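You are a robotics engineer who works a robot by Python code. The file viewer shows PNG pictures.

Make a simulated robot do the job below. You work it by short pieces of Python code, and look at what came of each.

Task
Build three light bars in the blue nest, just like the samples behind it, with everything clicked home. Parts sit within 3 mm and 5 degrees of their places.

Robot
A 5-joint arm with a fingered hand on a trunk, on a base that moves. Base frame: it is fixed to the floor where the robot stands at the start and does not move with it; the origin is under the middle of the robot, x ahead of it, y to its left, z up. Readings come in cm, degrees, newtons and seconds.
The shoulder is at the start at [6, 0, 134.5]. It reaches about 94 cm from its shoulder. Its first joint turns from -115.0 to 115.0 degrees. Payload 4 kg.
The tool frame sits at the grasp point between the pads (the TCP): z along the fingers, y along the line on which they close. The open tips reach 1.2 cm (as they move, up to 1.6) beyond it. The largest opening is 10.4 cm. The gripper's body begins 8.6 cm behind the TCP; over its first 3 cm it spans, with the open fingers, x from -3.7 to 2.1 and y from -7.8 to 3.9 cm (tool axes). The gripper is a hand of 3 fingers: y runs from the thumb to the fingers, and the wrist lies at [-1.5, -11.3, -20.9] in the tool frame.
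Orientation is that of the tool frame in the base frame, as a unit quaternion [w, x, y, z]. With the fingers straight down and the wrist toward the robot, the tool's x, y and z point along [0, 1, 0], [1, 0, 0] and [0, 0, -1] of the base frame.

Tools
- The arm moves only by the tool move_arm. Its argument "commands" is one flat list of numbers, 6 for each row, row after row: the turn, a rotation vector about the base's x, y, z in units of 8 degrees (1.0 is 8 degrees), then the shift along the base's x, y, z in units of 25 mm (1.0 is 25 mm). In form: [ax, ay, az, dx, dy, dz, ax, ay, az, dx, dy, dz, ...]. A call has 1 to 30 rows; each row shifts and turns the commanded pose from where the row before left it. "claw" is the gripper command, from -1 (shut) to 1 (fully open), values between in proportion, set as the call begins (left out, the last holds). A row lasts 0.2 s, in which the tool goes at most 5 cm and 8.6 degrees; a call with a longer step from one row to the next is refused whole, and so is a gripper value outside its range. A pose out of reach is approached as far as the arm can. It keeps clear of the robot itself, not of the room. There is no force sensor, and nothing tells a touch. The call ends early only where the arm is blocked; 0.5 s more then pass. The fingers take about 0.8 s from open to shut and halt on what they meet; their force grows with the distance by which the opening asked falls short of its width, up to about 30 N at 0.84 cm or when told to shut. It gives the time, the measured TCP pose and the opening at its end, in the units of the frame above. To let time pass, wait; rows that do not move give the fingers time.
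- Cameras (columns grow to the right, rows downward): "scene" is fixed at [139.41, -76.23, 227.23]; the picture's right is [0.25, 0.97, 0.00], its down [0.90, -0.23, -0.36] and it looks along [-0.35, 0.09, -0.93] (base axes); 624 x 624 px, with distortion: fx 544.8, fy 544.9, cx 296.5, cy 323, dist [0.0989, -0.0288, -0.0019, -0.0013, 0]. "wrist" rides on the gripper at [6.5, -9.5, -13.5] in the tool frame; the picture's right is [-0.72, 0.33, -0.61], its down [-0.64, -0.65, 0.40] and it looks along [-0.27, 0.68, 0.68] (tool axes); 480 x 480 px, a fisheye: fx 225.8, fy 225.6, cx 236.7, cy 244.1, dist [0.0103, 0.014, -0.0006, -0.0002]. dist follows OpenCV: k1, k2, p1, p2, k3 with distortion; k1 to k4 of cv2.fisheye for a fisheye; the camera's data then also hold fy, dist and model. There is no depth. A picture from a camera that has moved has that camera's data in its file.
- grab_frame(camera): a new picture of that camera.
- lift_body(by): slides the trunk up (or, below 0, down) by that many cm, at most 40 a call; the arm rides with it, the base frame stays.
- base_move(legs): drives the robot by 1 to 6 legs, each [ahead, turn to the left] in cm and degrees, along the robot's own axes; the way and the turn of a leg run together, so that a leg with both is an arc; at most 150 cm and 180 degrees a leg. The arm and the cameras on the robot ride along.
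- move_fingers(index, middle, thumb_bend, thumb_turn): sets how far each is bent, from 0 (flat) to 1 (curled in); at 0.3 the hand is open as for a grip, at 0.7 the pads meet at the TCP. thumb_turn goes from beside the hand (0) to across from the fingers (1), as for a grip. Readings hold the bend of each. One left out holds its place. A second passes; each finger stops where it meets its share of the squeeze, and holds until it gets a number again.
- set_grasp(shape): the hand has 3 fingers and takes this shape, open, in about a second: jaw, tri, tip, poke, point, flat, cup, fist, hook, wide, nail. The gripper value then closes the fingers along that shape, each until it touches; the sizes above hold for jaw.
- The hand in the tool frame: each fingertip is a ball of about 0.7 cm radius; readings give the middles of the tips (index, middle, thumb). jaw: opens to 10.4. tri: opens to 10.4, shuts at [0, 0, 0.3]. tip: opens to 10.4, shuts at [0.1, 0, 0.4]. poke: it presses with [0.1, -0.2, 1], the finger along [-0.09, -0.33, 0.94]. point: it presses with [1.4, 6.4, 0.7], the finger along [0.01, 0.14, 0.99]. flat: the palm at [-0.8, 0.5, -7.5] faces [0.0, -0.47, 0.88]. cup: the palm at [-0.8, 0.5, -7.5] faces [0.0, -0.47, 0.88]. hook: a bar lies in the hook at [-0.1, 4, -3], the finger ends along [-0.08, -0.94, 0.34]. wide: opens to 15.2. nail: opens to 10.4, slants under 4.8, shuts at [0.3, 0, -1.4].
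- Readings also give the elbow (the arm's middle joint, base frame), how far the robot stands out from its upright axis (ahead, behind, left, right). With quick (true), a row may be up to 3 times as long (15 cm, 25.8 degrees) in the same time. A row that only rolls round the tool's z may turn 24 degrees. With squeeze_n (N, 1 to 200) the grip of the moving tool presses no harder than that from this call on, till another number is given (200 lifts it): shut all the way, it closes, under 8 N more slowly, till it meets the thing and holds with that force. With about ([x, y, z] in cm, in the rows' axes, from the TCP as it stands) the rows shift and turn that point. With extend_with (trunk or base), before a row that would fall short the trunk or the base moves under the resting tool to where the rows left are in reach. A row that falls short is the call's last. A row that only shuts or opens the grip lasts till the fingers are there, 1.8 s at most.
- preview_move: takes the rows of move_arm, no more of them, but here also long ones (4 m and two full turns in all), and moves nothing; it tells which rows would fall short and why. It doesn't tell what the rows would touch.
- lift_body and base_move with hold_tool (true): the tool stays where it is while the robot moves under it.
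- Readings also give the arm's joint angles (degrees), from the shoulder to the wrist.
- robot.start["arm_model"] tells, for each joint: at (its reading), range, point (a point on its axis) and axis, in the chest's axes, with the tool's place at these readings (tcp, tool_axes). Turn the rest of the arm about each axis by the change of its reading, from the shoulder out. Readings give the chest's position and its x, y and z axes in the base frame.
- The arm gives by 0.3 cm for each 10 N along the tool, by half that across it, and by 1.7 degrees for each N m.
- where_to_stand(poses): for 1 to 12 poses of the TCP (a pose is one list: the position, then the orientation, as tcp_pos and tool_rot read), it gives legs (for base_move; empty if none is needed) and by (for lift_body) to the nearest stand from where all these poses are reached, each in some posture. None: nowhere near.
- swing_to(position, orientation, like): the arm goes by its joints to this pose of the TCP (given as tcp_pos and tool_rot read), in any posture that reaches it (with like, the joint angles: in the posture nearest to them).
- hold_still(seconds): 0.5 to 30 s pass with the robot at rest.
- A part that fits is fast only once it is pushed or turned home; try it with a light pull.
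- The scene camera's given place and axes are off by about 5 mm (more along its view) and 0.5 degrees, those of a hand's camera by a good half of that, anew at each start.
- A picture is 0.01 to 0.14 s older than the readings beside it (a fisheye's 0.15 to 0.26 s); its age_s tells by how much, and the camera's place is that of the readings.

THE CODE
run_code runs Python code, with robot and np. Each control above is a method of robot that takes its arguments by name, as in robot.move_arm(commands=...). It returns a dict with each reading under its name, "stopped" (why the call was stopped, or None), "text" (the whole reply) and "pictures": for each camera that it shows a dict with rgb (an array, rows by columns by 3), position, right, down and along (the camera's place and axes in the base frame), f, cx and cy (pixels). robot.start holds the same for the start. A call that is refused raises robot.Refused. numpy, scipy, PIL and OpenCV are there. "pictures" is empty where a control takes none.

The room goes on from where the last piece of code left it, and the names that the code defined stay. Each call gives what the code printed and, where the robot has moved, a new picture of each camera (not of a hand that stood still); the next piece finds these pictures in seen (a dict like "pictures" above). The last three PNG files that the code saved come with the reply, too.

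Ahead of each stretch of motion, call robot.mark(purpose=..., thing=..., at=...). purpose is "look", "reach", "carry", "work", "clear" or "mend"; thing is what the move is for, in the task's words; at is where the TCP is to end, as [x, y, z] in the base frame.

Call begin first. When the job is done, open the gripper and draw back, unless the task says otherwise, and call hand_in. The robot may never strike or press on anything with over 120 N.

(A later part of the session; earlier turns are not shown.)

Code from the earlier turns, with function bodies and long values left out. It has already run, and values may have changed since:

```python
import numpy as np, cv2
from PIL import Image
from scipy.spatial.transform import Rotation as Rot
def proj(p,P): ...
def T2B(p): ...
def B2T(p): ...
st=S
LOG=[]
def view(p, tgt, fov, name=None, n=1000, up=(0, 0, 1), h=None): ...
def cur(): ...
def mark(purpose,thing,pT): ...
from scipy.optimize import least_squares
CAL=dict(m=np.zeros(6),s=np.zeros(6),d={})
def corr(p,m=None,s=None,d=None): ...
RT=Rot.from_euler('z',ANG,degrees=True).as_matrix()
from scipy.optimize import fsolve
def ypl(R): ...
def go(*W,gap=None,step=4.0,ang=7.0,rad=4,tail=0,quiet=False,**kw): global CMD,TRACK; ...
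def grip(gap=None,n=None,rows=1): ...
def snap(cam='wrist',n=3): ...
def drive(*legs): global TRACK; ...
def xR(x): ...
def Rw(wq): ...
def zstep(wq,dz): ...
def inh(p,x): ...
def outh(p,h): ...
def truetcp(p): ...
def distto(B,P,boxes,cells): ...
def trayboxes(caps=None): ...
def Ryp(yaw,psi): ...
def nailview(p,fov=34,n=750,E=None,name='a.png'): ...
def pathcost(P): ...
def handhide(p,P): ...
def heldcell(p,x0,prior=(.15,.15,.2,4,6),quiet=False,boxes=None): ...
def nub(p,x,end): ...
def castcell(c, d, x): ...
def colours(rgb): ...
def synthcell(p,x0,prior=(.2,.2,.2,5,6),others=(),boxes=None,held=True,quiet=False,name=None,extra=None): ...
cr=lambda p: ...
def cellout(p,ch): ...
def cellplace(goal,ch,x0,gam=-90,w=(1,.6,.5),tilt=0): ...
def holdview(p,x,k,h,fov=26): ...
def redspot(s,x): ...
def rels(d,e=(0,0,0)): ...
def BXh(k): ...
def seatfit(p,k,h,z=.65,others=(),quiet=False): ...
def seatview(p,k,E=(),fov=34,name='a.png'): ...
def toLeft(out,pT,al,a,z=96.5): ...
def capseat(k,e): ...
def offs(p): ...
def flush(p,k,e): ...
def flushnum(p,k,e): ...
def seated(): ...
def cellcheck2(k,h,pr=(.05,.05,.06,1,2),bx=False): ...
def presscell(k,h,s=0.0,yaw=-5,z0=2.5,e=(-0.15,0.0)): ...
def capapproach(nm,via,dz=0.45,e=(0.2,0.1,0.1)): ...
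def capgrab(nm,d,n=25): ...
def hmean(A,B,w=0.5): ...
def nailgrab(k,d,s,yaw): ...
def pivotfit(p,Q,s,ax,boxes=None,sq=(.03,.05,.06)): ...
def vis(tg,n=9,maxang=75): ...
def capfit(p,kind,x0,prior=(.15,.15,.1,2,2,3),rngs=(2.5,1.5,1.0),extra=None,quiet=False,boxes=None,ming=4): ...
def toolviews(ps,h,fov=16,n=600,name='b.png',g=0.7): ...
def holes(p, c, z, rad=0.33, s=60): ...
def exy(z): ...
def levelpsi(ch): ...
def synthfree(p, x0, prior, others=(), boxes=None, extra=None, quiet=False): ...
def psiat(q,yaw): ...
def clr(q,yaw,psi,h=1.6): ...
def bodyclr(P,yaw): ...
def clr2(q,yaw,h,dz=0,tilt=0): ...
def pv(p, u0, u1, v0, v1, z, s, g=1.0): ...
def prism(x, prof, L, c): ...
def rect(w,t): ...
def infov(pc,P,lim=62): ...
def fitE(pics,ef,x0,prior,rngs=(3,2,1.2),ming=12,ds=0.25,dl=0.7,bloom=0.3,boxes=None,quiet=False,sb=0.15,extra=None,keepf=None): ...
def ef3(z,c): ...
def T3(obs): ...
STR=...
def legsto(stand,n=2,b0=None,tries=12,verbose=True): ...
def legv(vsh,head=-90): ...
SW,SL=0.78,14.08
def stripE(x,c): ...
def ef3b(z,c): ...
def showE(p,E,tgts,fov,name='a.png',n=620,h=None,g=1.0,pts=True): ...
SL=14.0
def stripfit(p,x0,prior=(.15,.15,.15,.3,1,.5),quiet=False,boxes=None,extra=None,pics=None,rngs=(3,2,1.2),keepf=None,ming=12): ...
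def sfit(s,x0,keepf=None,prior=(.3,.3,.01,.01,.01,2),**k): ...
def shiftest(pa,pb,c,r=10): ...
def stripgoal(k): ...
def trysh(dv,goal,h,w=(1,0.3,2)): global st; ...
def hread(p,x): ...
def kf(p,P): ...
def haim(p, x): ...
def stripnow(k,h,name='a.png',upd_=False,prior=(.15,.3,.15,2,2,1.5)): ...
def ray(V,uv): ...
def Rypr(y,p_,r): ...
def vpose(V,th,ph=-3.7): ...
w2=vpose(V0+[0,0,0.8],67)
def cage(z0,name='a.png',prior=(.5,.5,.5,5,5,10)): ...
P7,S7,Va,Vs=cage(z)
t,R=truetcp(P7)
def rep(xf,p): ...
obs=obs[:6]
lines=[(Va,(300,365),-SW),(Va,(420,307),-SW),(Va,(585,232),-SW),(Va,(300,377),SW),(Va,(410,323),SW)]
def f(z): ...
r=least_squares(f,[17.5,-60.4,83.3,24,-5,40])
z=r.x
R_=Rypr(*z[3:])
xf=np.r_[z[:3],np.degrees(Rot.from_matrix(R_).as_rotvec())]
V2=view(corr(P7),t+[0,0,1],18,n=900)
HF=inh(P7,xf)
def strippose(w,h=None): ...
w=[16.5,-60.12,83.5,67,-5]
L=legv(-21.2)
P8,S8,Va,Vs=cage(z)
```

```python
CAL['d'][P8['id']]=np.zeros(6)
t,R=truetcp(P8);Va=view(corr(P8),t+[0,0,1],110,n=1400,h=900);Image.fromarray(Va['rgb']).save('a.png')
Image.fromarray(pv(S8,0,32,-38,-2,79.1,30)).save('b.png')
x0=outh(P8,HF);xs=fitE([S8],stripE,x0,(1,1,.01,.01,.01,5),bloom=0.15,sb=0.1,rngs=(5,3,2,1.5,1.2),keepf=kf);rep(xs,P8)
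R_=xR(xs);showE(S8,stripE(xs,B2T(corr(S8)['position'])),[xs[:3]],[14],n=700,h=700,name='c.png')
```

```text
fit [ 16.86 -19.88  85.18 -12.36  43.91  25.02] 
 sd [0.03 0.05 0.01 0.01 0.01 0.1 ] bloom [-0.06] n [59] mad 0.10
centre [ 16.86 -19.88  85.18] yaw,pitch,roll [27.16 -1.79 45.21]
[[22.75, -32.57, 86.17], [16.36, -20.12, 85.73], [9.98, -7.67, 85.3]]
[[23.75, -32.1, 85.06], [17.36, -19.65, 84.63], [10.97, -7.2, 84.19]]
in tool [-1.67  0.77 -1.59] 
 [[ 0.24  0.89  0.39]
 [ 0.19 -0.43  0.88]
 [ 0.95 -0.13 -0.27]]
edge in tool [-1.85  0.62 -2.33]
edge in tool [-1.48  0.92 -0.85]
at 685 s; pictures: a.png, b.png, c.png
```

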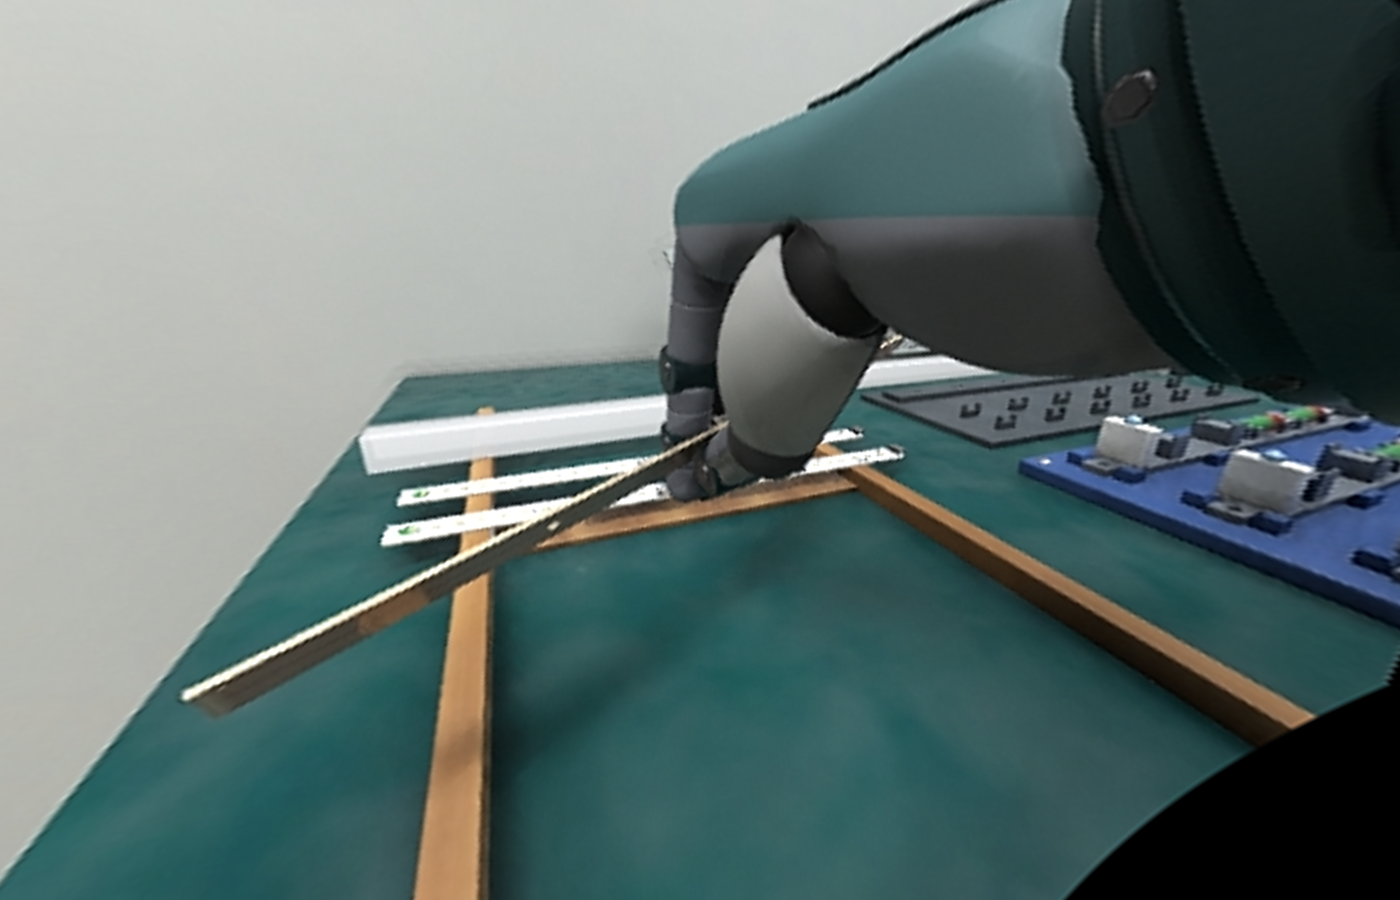

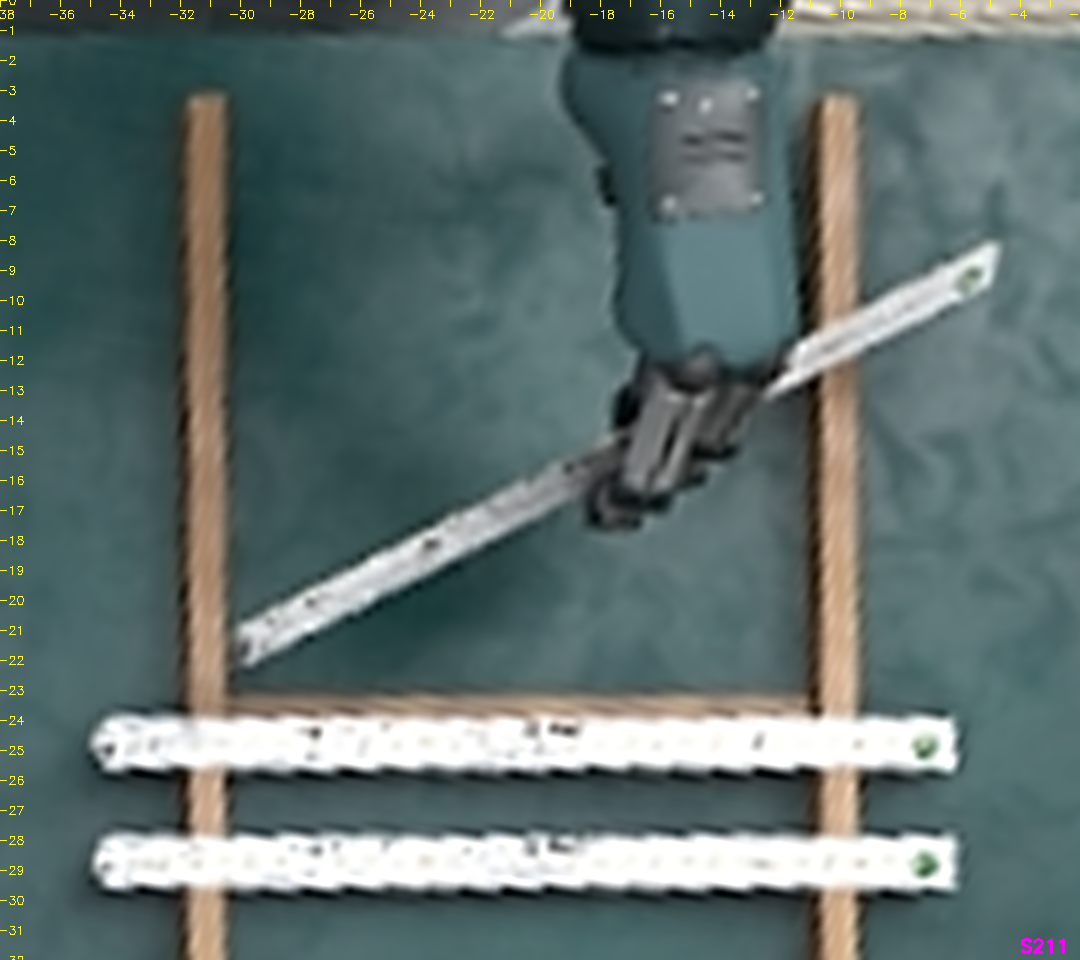

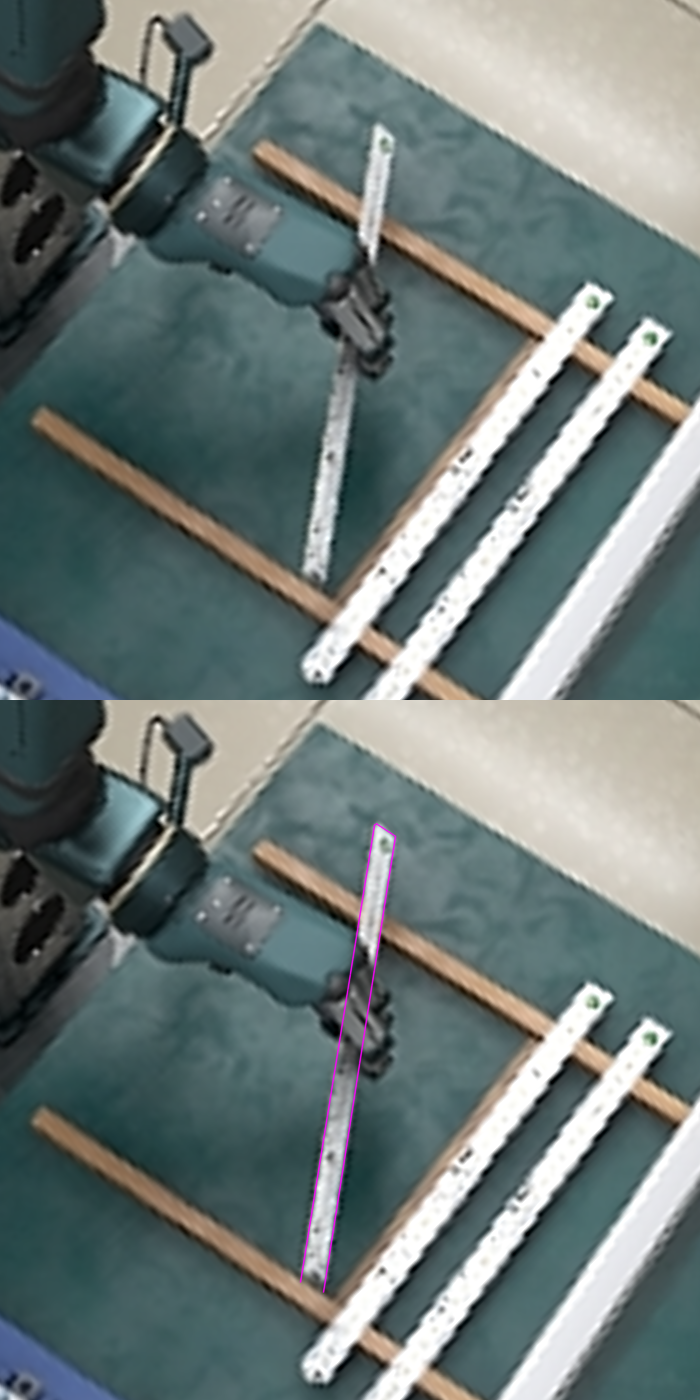

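```python
Vs=view(corr(S8),xs[:3],14,n=700)
obs=[(Va,(183,693),(-SW,SL)),(Va,(214,714),(SW,SL)),(Vs,(376,124),(-SW,SL)),(Vs,(395,139),(SW,SL)),(Vs,(302,571),(-SW,-SL)),(Vs,(324,584),(SW,-SL))]
lines=[(Va,(450,561),-SW),(Va,(700,436),-SW),(Va,(893,341),-SW),(Va,(450,594),SW),(Va,(640,486),SW)]
r=least_squares(f,[16.8,-19.8,85.2,27,-3,46]);print(r.x,r.fun.round(1))
z=r.x;R_=Rypr(*z[3:]);xf=np.r_[z[:3],np.degrees(Rot.from_matrix(R_).as_rotvec())];rep(xf,P8);HF=inh(P8,xf)
showE(P8,prism(xf,rect(SW,.08),SL,B2T(corr(P8)['position'])),[xf[:3]+R_@[0,11,0],xf[:3],xf[:3]+R_@[0,-11,0]],[40,25,22],n=500,g=0.7)
for th,ph in((60,-8),(60,-12),(55,-8),(55,-12),(55,-14),(50,-8),(50,-12)):
    w=[14.0,-19.2,79.3,th,ph];print(th,ph,ypl(RT@Rw(w)),strippose(w))
```

```text
[ 16.73 -19.5   85.31  27.35  -4.71  54.03] [ 0.1 -0.   1.1  1.4  0.7 -0.7 -0.7 -1.   1.5 -1.4 -0.3 -1.6  0.2 -0.8 -0.2  3.7 -1.9]
centre [ 16.73 -19.5   85.31] yaw,pitch,roll [27.35 -4.71 54.03]
[[22.71, -32.06, 87.09], [16.3, -19.66, 85.94], [9.89, -7.27, 84.79]]
[[23.57, -31.73, 85.83], [17.16, -19.33, 84.68], [10.75, -6.94, 83.53]]
in tool [-1.27  0.71 -1.74] 
 [[ 0.14  0.88  0.45]
 [ 0.07 -0.46  0.88]
 [ 0.99 -0.09 -0.13]]
edge in tool [-1.38  0.65 -2.51]
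edge in tool [-1.16  0.76 -0.97]
60 -8 [-5.49 22.58  7.5 ] (array([ 13.91, -20.69,  81.01]), array([24.8,  0.7, 59.3]), [np.float64(80.16), np.float64(80.21), np.float64(80.34), np.float64(80.46), np.float64(80.52)])
60 -12 [-9.16 22.06 11.2 ] (array([ 13.85, -20.78,  80.92]), array([22.6,  3.9, 58. ]), [np.float64(79.29), np.float64(79.59), np.float64(80.26), np.float64(80.92), np.float64(81.22)])
55 -8 [-5.27 17.62  6.87] (array([ 14.06, -20.68,  81.01]), array([24.7,  2.7, 63.9]), [np.float64(79.65), np.float64(79.85), np.float64(80.31), np.float64(80.77), np.float64(80.98)])
55 -12 [-8.84 17.14 10.27] (array([ 13.99, -20.78,  80.92]), array([22.2,  5.8, 62.7]), [np.float64(78.83), np.float64(79.26), np.float64(80.24), np.float64(81.21), np.float64(81.64)])
55 -14 [-10.61  16.83  11.95] (array([ 13.96, -20.82,  80.88]), array([21. ,  7.3, 62.1]), [np.float64(78.42), np.float64(78.96), np.float64(80.2), np.float64(81.43), np.float64(81.97)])
50 -8 [-5.12 12.65  6.27] (array([ 14.21, -20.68,  81.  ]), array([24.4,  4.7, 68.5]), [np.float64(79.14), np.float64(79.49), np.float64(80.28), np.float64(81.07), np.float64(81.42)])
50 -12 [-8.62 12.21  9.38] (array([ 14.14, -20.78,  80.92]), array([21.7,  7.5, 67.4]), [np.float64(78.37), np.float64(78.94), np.float64(80.21), np.float64(81.48), np.float64(82.04)])
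at 685 s; pictures: a.png
```

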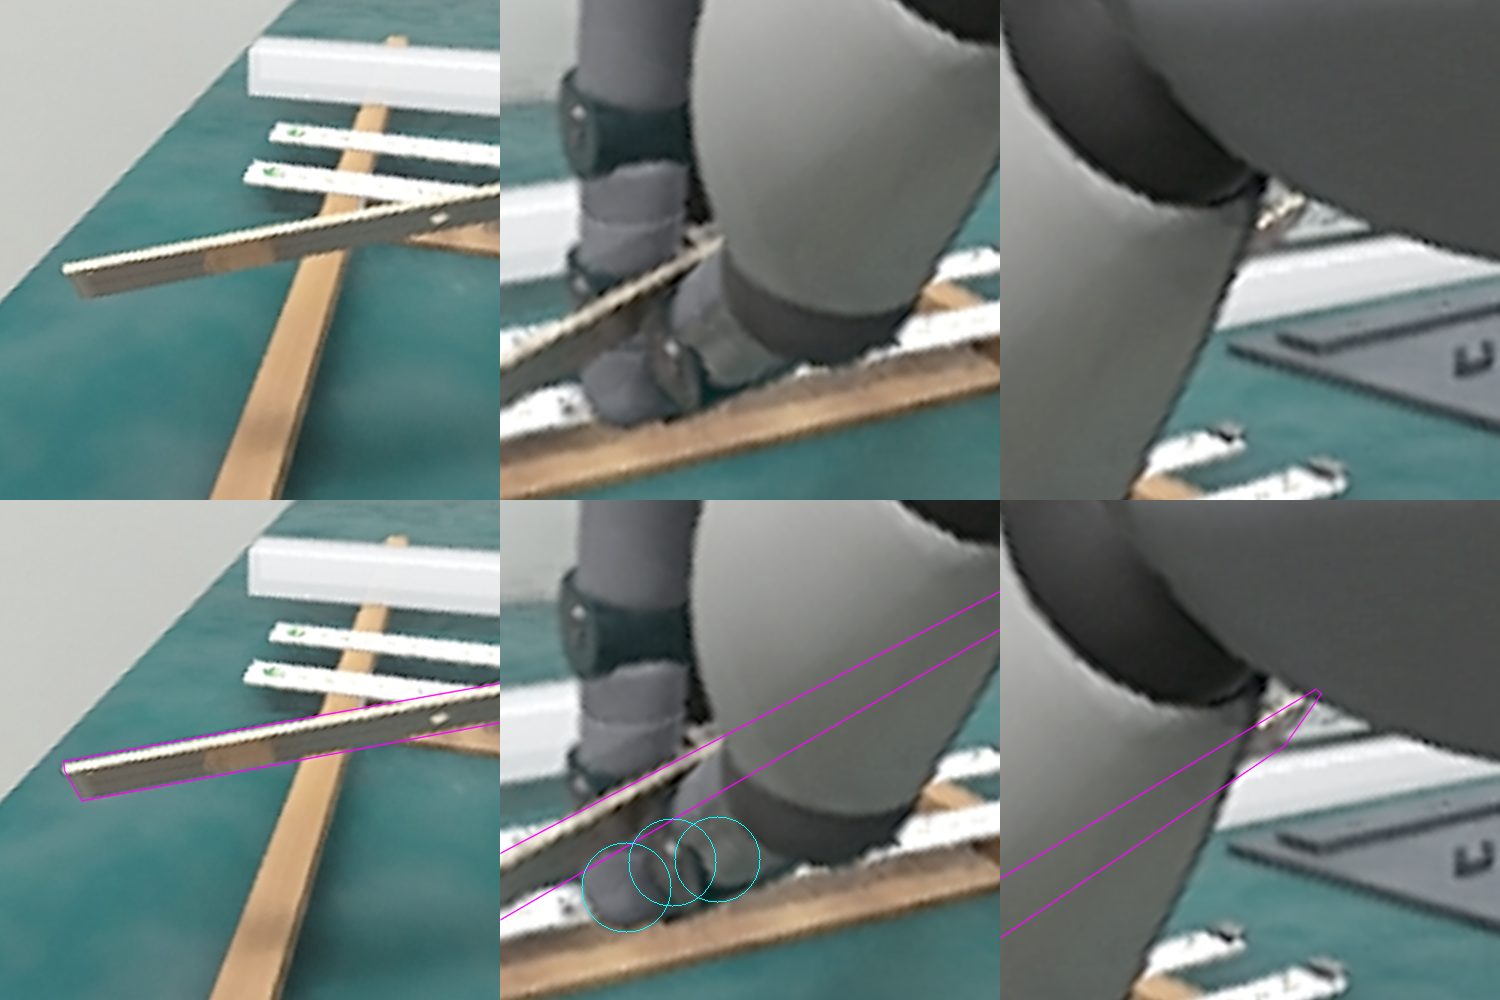

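```python
w=[14.0,-19.1,79.55,58,-13];print(ypl(RT@Rw(w)),strippose(w))
mark('mend','LED strip',w)
go([14.3,-19.0,81.2,59,-12],w,step=1.2,ang=4,rad=1,tail=1)
grip(1.3,rows=2)
p=snap();s=snap('scene',n=6);t,R=truetcp(p)
Va=view(corr(p),t+[0,0,1],110,n=1400,h=900);Image.fromarray(Va['rgb']).save('a.png')
Image.fromarray(pv(s,0,32,-38,-2,79.1,24)).save('b.png');P9,S9=p,s
```

```text
[-9.8  19.94 11.71] (array([ 13.9 , -20.7 ,  81.15]), array([22. ,  5.5, 59.6]), [np.float64(79.14), np.float64(79.55), np.float64(80.48), np.float64(81.4), np.float64(81.81)])
t 686.5 tcp [ 14.04 -19.07  79.61] yaw,tilt,lean [-9.75 20.03 11.7 ] gap 0.01 rows 7 err [0.04 0.03 0.06] rot [-0.02 -0.09  0.05]
t 688.2 tcp [ 13.99 -19.21  79.63] [-9.56 19.98 11.58] gap 1.54 bend [0.66, 0.65, 0.63, 1.0] tips [[0.52, 1.34, 0.5], [-1.1, 1.39, 0.39], [-0.04, -1.37, 0.26]]
at 688 s; pictures: scene, wrist, a.png, b.png
```

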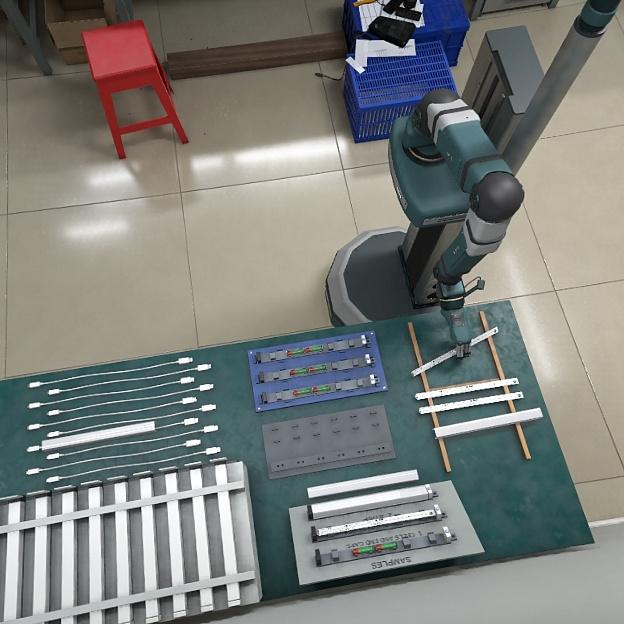

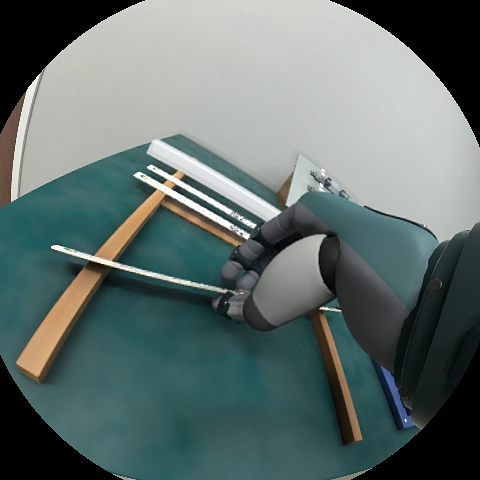

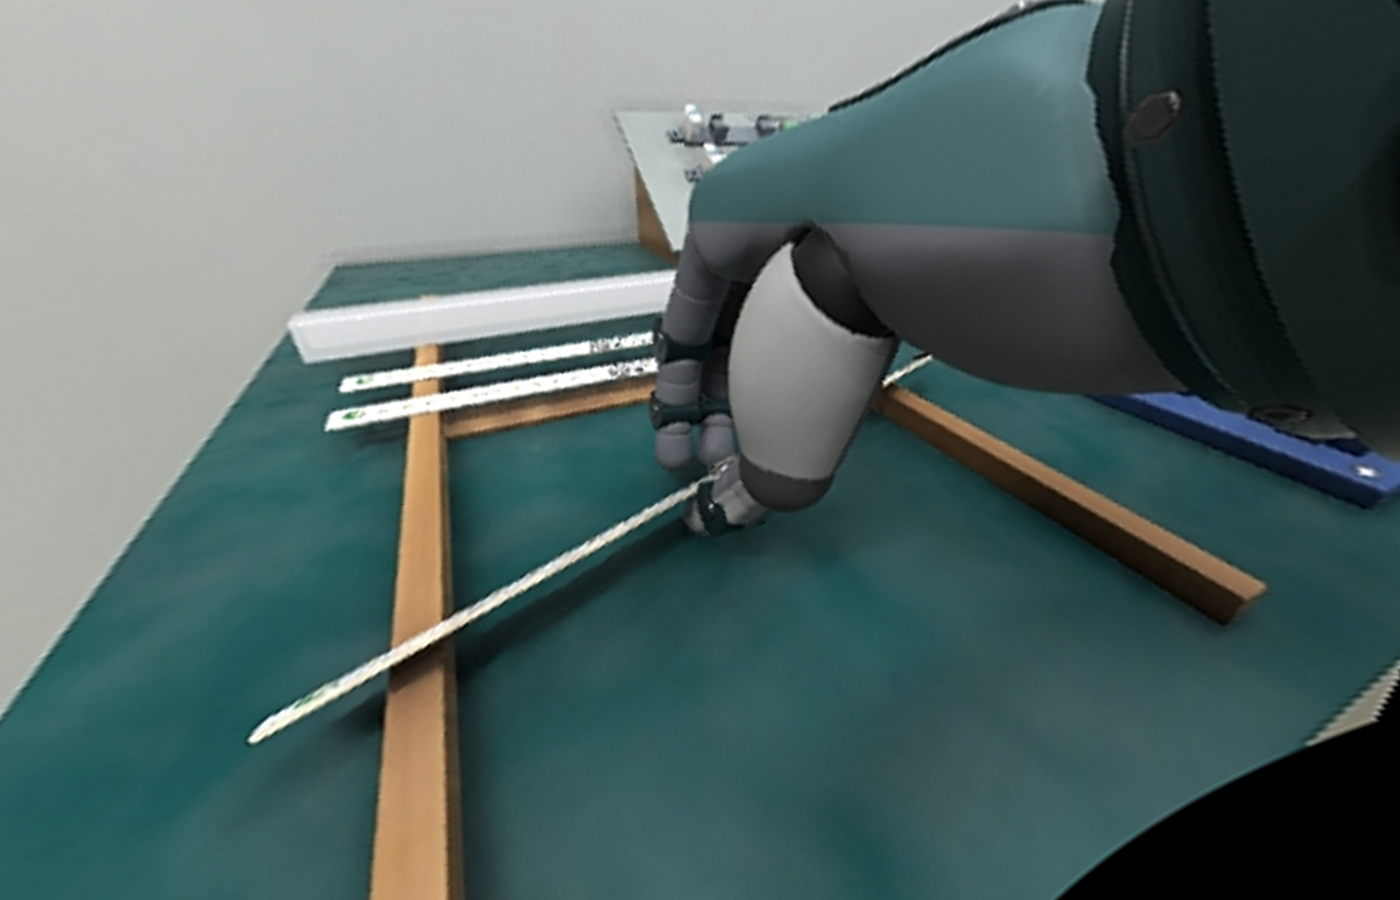

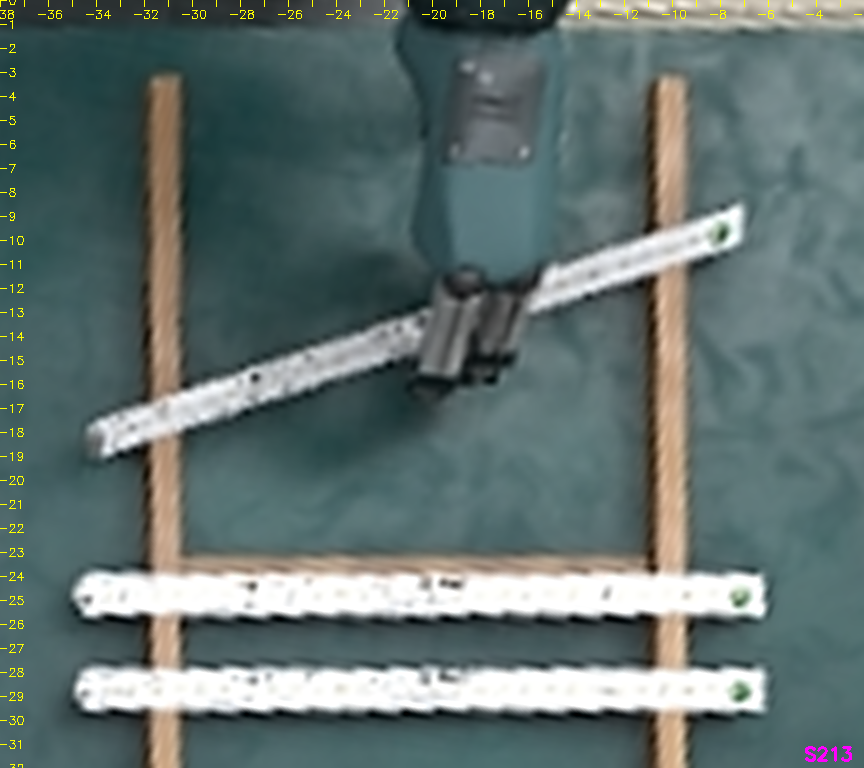

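```python
def square(pT,tilt=2.5):
    # hand pose without lean (roll joint at the value that keeps the tool's x level)
    f=lambda x:(lambda y:[y[1]-tilt,y[2]])(ypl(RT@Rw([*pT,x[0],x[1]])))
    x=fsolve(f,[37+tilt,0.01]);return [*pT,x[0],x[1]]
w=square([13.75,-20.3,79.72]);print(np.round(w,2),ypl(RT@Rw(w)))
go([13.75,-19.4,79.9,50,-7],w,gap=2.7,step=0.8,ang=6,rad=0.5,tail=2)
p=snap();s=snap('scene',n=6);t,R=truetcp(p);print(t,st['fingertips'])
Va=view(corr(p),t+[0,0,1],110,n=1400,h=900);Image.fromarray(Va['rgb']).save('a.png')
Image.fromarray(pv(s,0,32,-38,-2,79.2,24)).save('b.png');P10,S10=p,s
```

```text
[ 13.75 -20.3   79.72  39.5    0.  ] [ 0.76  2.5  -0.  ]
t 689.8 tcp [ 13.63 -20.18  79.59] yaw,tilt,lean [0.46 2.67 0.19] gap 2.76 rows 7 err [-0.12  0.12 -0.13] rot [ 0.19 -0.17 -0.29]
[ 13.64 -20.24  79.62] [[0.61, 2.02, 0.38], [-1.07, 2.15, 0.42], [0.0, -2.23, 0.32]]
at 690 s; pictures: scene, wrist, a.png, b.png
```

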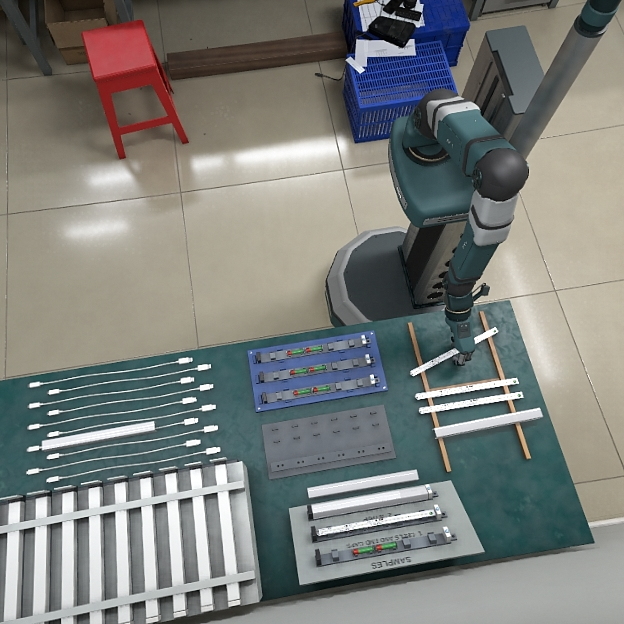

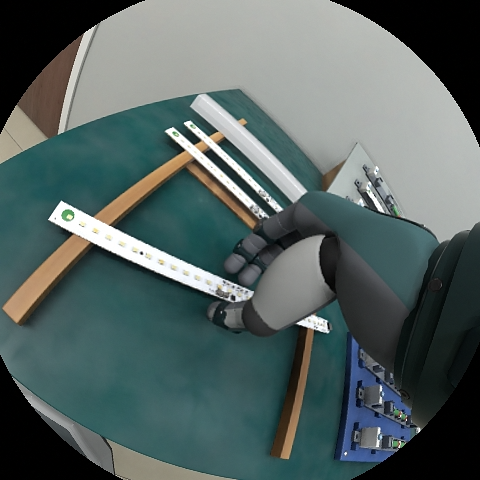

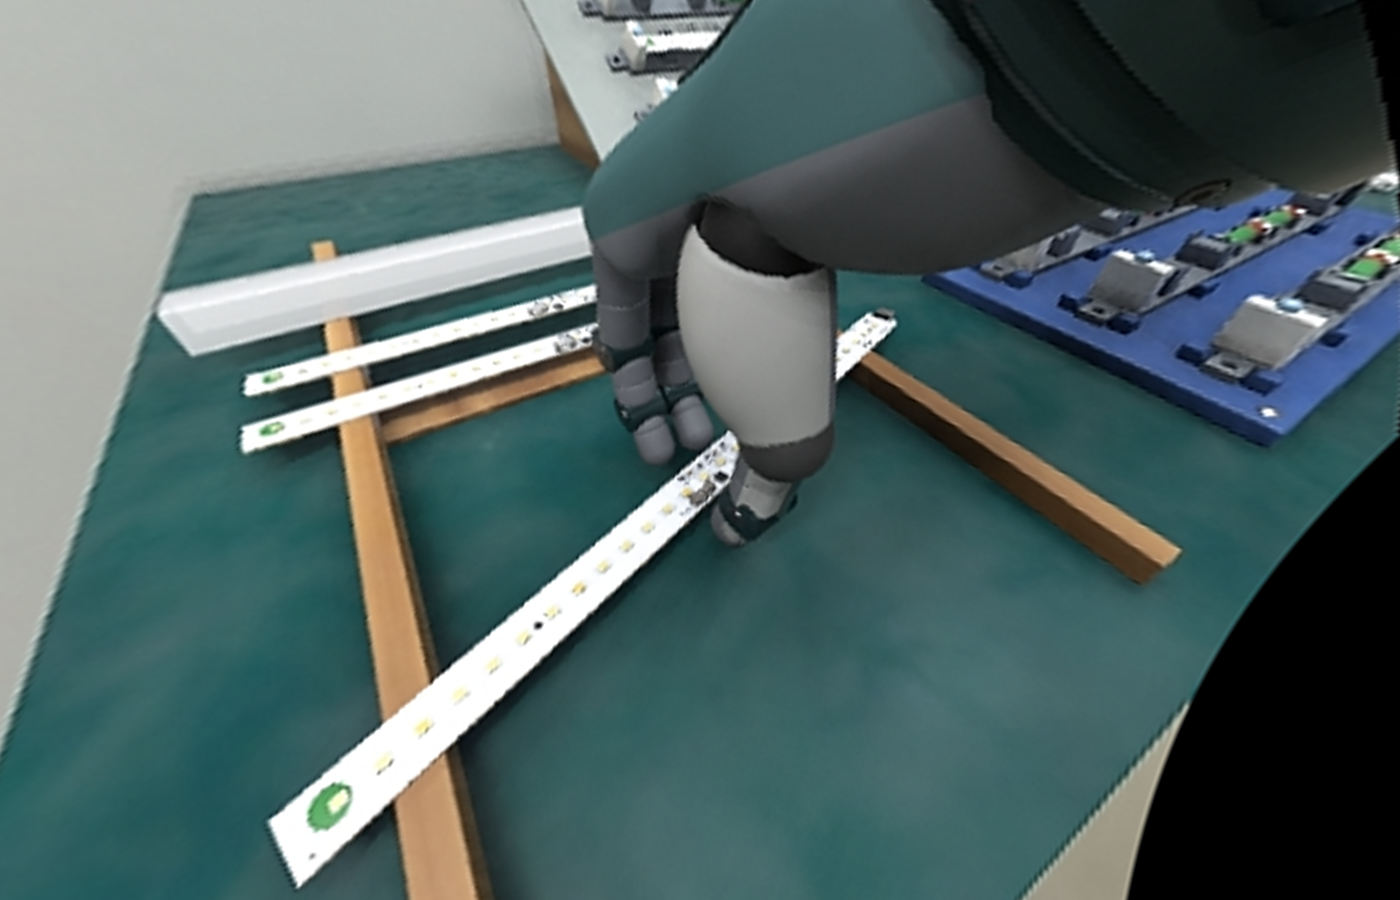

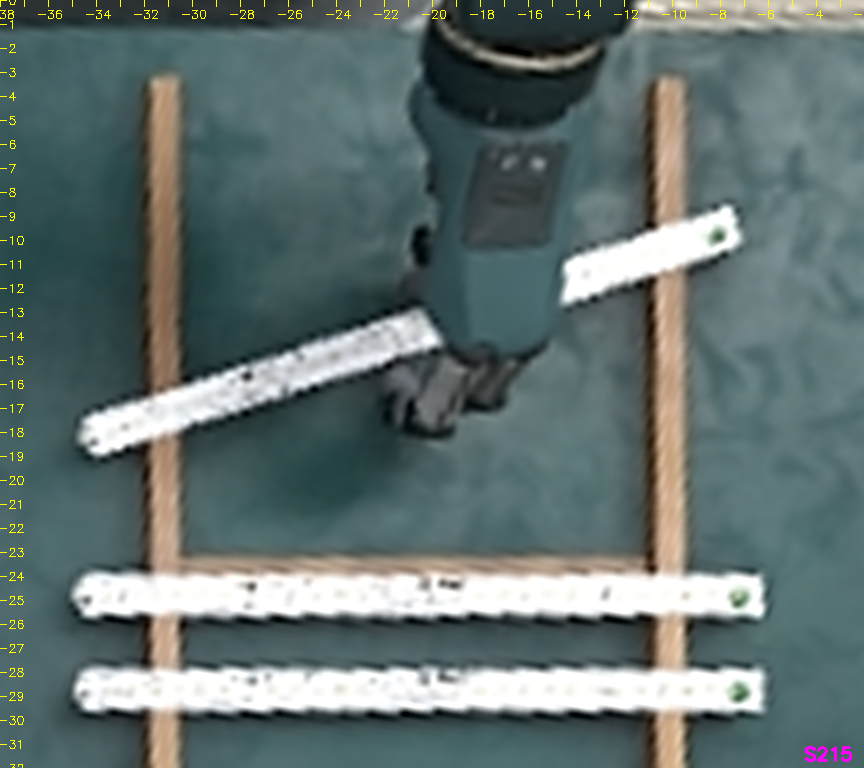

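```python
xs=sfit(S10,np.array([13.7,-20.7,79.19,0,0,18.]),keepf=kf)
xw=stripfit(P10,xs,prior=(.3,.4,.3,.1,.3,1))
t,R=truetcp(P10);print(t,[np.round(t+R@f_,2) for f_ in st['fingertips']])
for j in(1,2): stripfit(P10,STR[j],prior=(.3,.4,.3,.1,.3,1))
c=B2T(corr(P10)['position']);R_=xR(xw)
showE(P10,stripE(xw,c),[xw[:3]+R_@[0,11,0],xw[:3],xw[:3]+R_@[0,-11,0]],[30,25,22],n=500)
# width of the strip, fitted freely
def stripEw(x,c): return [e for e in prism(x[:6],rect(x[6],0.08),SL,c) if e[5]!='end-1']
fitE([P10,S10],stripEw,np.r_[xw,SW],(.3,.4,.3,.1,.3,1,.1),bloom=0.15,sb=0.1,keepf=kf)
```

```text
fit [ 13.79 -20.69  79.19   0.     0.    18.14] 
 sd [0.02 0.05 0.01 0.01 0.01 0.07] bloom [0.19] n [95] mad 0.08
fit [ 13.66 -20.62  79.17  -0.01  -0.01  18.21] 
 sd [0.06 0.06 0.13 0.1  0.3  0.07] bloom [0.17] n [65] mad 0.08
[ 13.64 -20.24  79.62] [array([ 15.67, -19.61,  79.34]), array([ 15.81, -21.28,  79.3 ]), array([ 11.42, -20.26,  79.2 ])]
fit [ 24.85 -20.13  79.15  -0.     0.08   0.15] 
 sd [0.23 0.09 0.14 0.1  0.29 0.23] bloom [0.07] n [51] mad 0.08
fit [ 28.83 -20.12  79.15  -0.     0.08  -0.1 ] 
 sd [0.25 0.08 0.13 0.1  0.29 0.27] bloom [0.06] n [54] mad 0.10
fit [ 13.72 -20.55  79.04  -0.05  -0.06  18.19   0.79] 
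 sd [0.01 0.02 0.02 0.08 0.29 0.05 0.01] bloom [0.17 0.14] n [65, 59] mad 0.09
at 690 s; pictures: a.png
```

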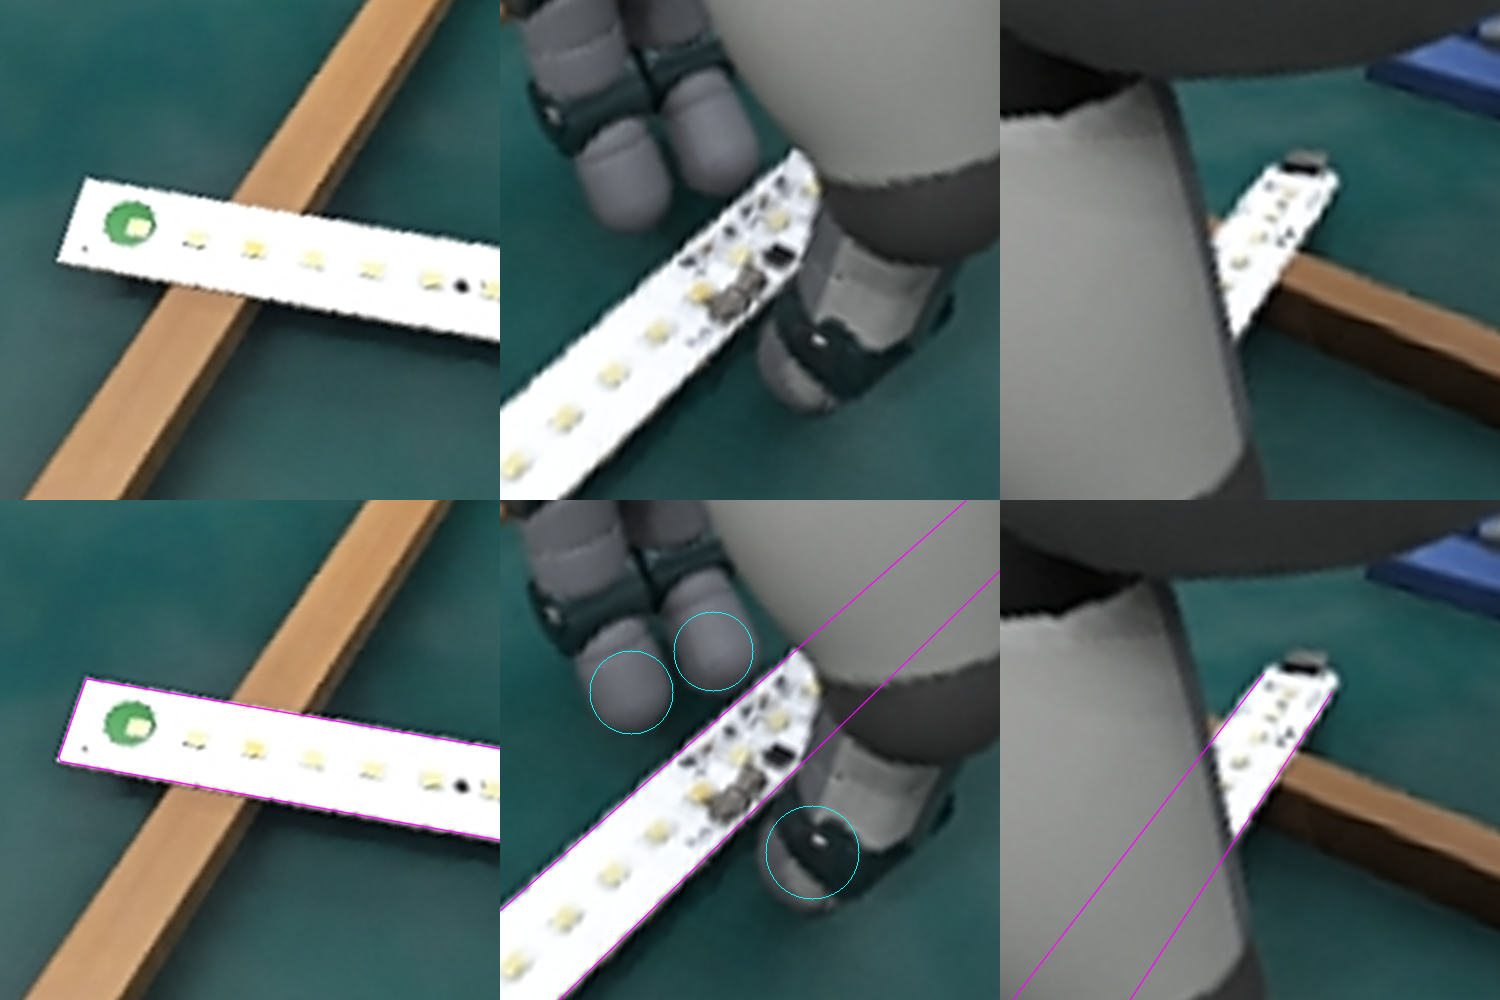

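```python
mark('mend','LED strip',B2T(cur()[0]))
grip(n=6,rows=2)
p=snap();s=snap('scene',n=6);t,R=truetcp(p);P11,S11=p,s
Image.fromarray(pv(s,0,32,-38,-2,79.2,24)).save('b.png')
best=None
for y in range(-2,20,2):
    xs=sfit(S11,np.array([13.65,-20.65,79.19,0,0,float(y)]),keepf=kf,quiet=True);n_=len(S11['pts'])
    if best is None or n_>best[0]: best=(n_,xs)
xs=best[1];print(best)
xw=stripfit(P11,xs,prior=(.3,.4,.1,.3,2,1));R_=xR(xw);c=B2T(corr(P11)['position'])
showE(P11,stripE(xw,c),[xw[:3]+R_@[0,11,0],xw[:3],xw[:3]+R_@[0,-11,0]],[30,25,22],n=500)
```

```text
t 691.1 tcp [ 13.63 -20.18  79.58] [0.46 2.67 0.19] gap 0.97 bend [0.7, 0.67, 0.65, 1.0] tips [[0.55, 0.81, 0.32], [-1.11, 1.16, 0.25], [0.15, -0.67, 0.1]]
(41, array([ 13.51, -20.67,  79.19,   0.  ,  -0.  ,   6.86]))
fit [ 13.93 -20.58  79.02  -0.39  17.61   9.02] 
 sd [0.06 0.07 0.1  0.26 0.91 0.27] bloom [-0.21] n [58] mad 0.18
at 691 s; pictures: scene, wrist, b.png, a.png
```

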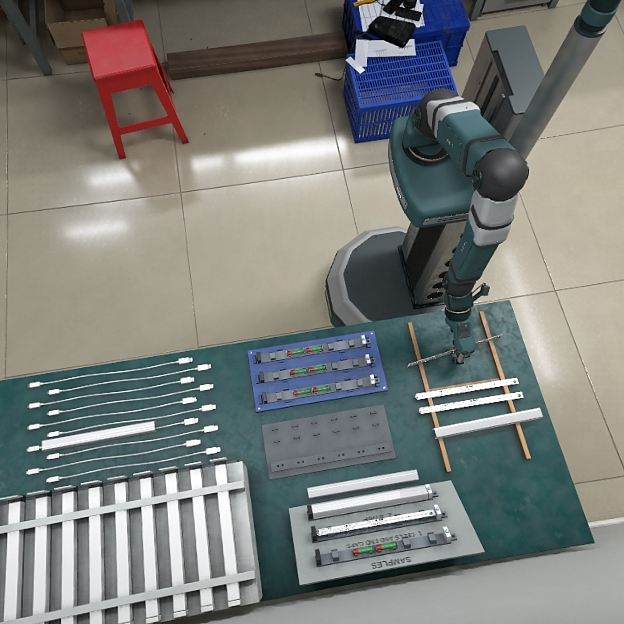

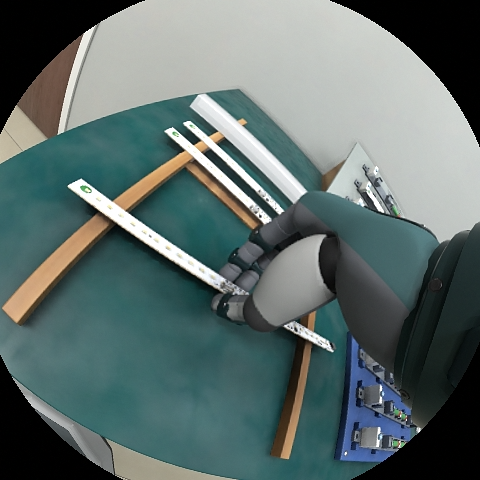

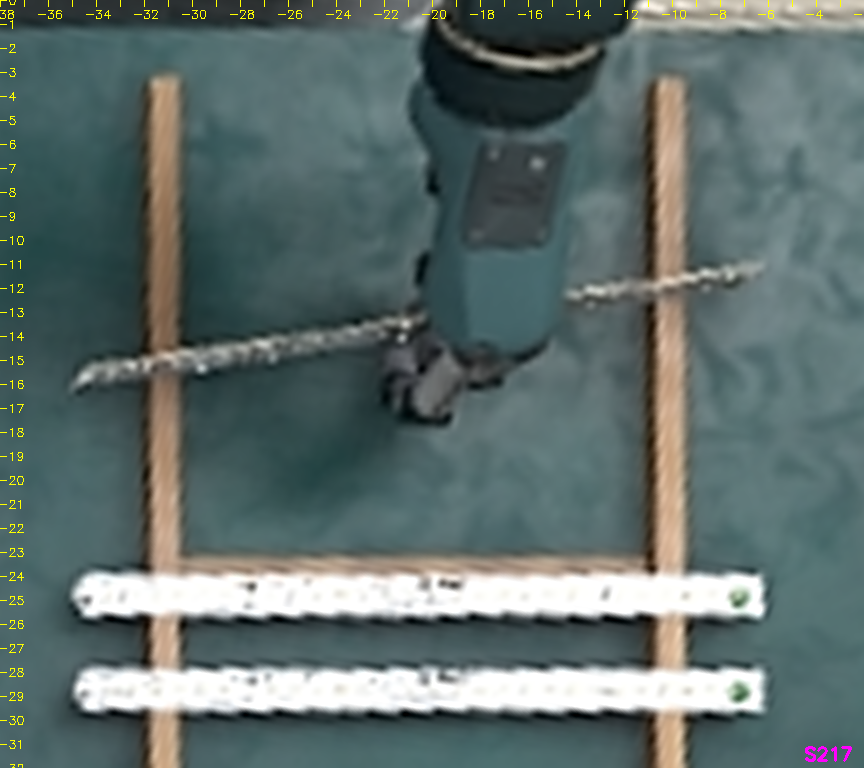

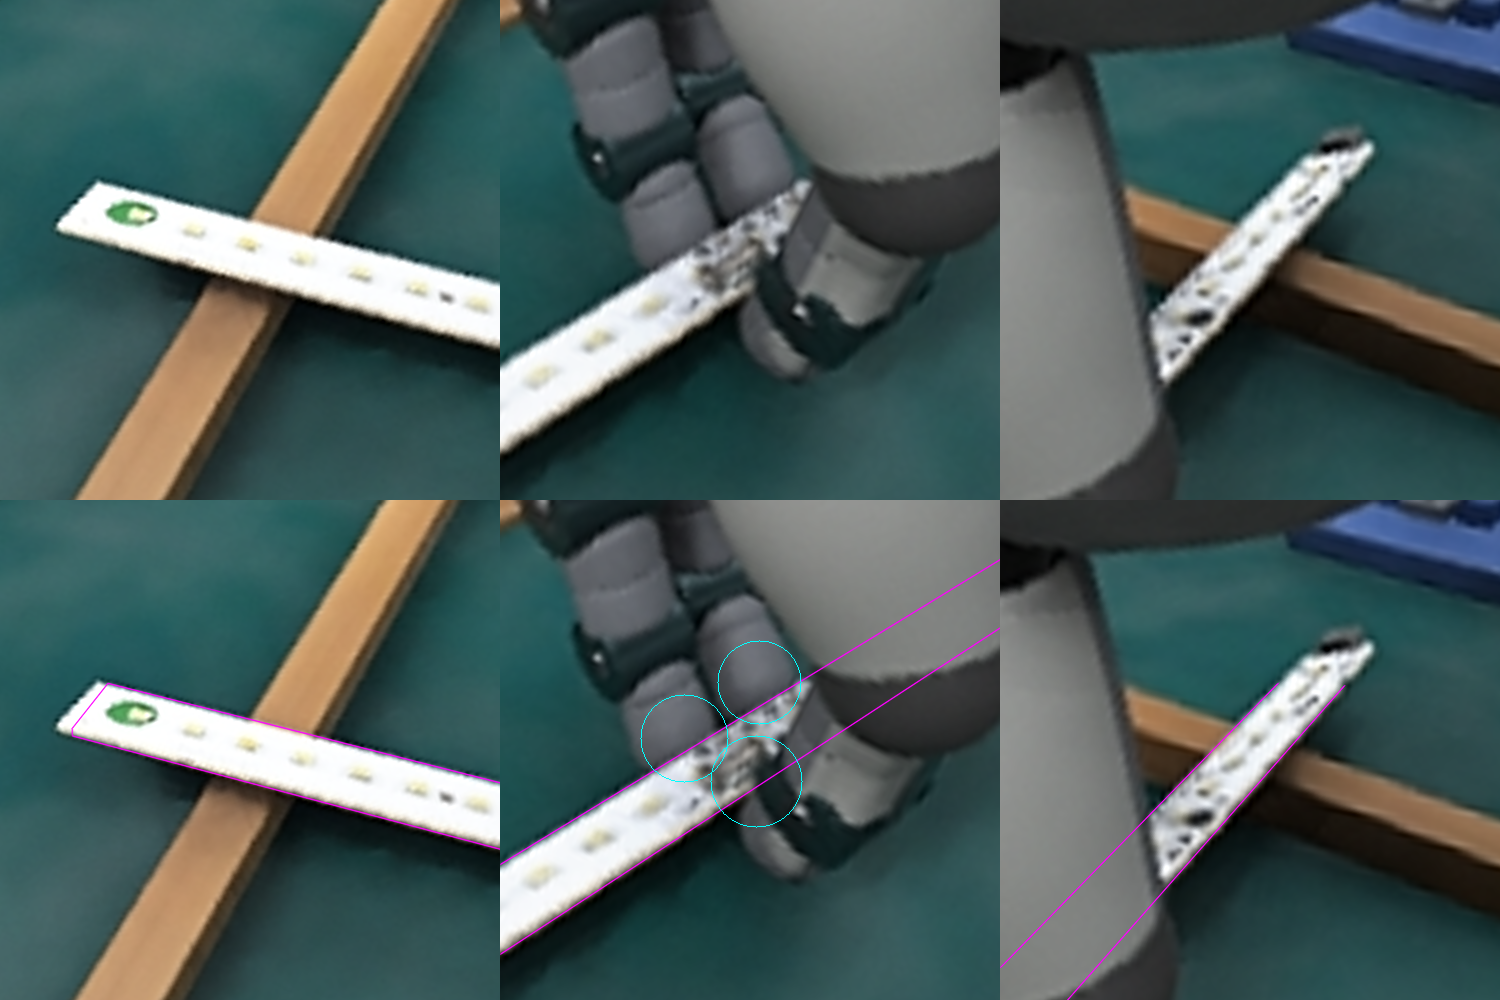

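```python
t,R=truetcp(P11)
best=[]
for r0 in(-110,-90,-70,-50):
    x0=np.r_[13.6,-20.7,79.9,np.degrees(Rot.from_matrix(Rypr(8.5,0,r0)).as_rotvec())]
    xx=fitE([P11,S11],stripE,x0,(.5,.5,.3,3,8,3),bloom=0.15,sb=0.05,rngs=(5,4,3,2,1.5),keepf=kf)
    print(r0,xx[:3],Rot.from_matrix(xR(xx)).as_euler('ZXY',degrees=True))
nl=[p for p in LOG if p['id'][0]=='W' and p['st']['shape']=='nail']
print([(p['id'],p['st']['finger_gap']) for p in nl])
ims=[]
for p in [nl[i] for i in np.linspace(0,len(nl)-1,6).astype(int)]:
    t,R=truetcp(p);V=view(corr(p),t+R@[0.2,0,-1.2],26,n=500);o=((V['rgb']/255.)**0.7*255).astype(np.uint8);cv2.putText(o,p['id']+' %.1f'%p['st']['finger_gap'],(5,20),0,0.6,(255,255,0),1);ims.append(o)
Image.fromarray(np.vstack([np.hstack(ims[:3]),np.hstack(ims[3:])])).save('a.png')
t,R=truetcp(P11);V2=view(corr(P11),t+[0,0,0],18,n=800);Image.fromarray(((V2['rgb']/255.)**0.8*255).astype(np.uint8)).save('b.png')
```

```text
fit [ 13.47 -20.52  79.58   7.83 -92.68   6.11] 
 sd [0.01 0.03 0.02 0.16 0.49 0.06] bloom [0.13 0.11] n [60, 58] mad 0.16
-110 [ 13.47 -20.52  79.58] [  8.84   0.86 -92.95]
fit [ 13.51 -20.76  79.58   7.76 -92.77   6.12] 
 sd [0.01 0.04 0.02 0.16 0.49 0.06] bloom [0.12 0.11] n [58, 59] mad 0.15
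-90 [ 13.51 -20.76  79.58] [  8.8    0.81 -93.03]
fit [ 13.54 -20.75  79.96   5.91 -67.49   7.31] 
 sd [0.01 0.03 0.02 0.18 1.42 0.07] bloom [0.16 0.15] n [32, 57] mad 0.14
-70 [ 13.54 -20.75  79.96] [  8.83   0.79 -67.69]
fit [ 13.52 -20.58  79.96   5.82 -67.03   7.34] 
 sd [0.02 0.04 0.02 0.18 1.56 0.07] bloom [0.14 0.14] n [32, 56] mad 0.13
-50 [ 13.52 -20.58  79.96] [  8.81   0.74 -67.22]
[('W45', 3.46), ('W48', 3.46), ('W63', 2.29), ('W64', 2.05), ('W65', 0.81), ('W66', 0.59), ('W67', 0.59), ('W68', 0.51), ('W69', 0.57), ('W71', 0.59), ('W72', 0.57), ('W88', 8.95), ('W89', 2.46), ('W90', 2.62), ('W91', 1.37), ('W92', 0.57), ('W93', 0.65), ('W94', 0.67), ('W95', 0.67), ('W96', 0.53), ('W108', 9.5), ('W109', 2.15), ('W110', 2.37), ('W111', 0.59), ('W112', 0.58), ('W113', 0.45), ('W114', 0.45), ('W115', 0.45), ('W116', 0.45), ('W133', 2.25), ('W134', 2.12), ('W135', 0.52), ('W136', 0.49), ('W138', 0.49), ('W139', 0.02), ('W140', 0.02), ('W142', 2.12), ('W143', 2.13), ('W144', 0.35), ('W145', 0.35), ('W146', 0.46), ('W147', 0.45), ('W162', 1.93), ('W163', 1.93), ('W164', 0.59), ('W165', 0.59), ('W166', 1.83), ('W167', 1.86), ('W168', 0.63), ('W169', 0.57), ('W170', 0.56), ('W171', 0.56), ('W172', 0.57), ('W188', 1.88), ('W189', 0.58), ('W190', 0.37), ('W191', 1.78)]
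at 691 s; pictures: a.png, b.png
```

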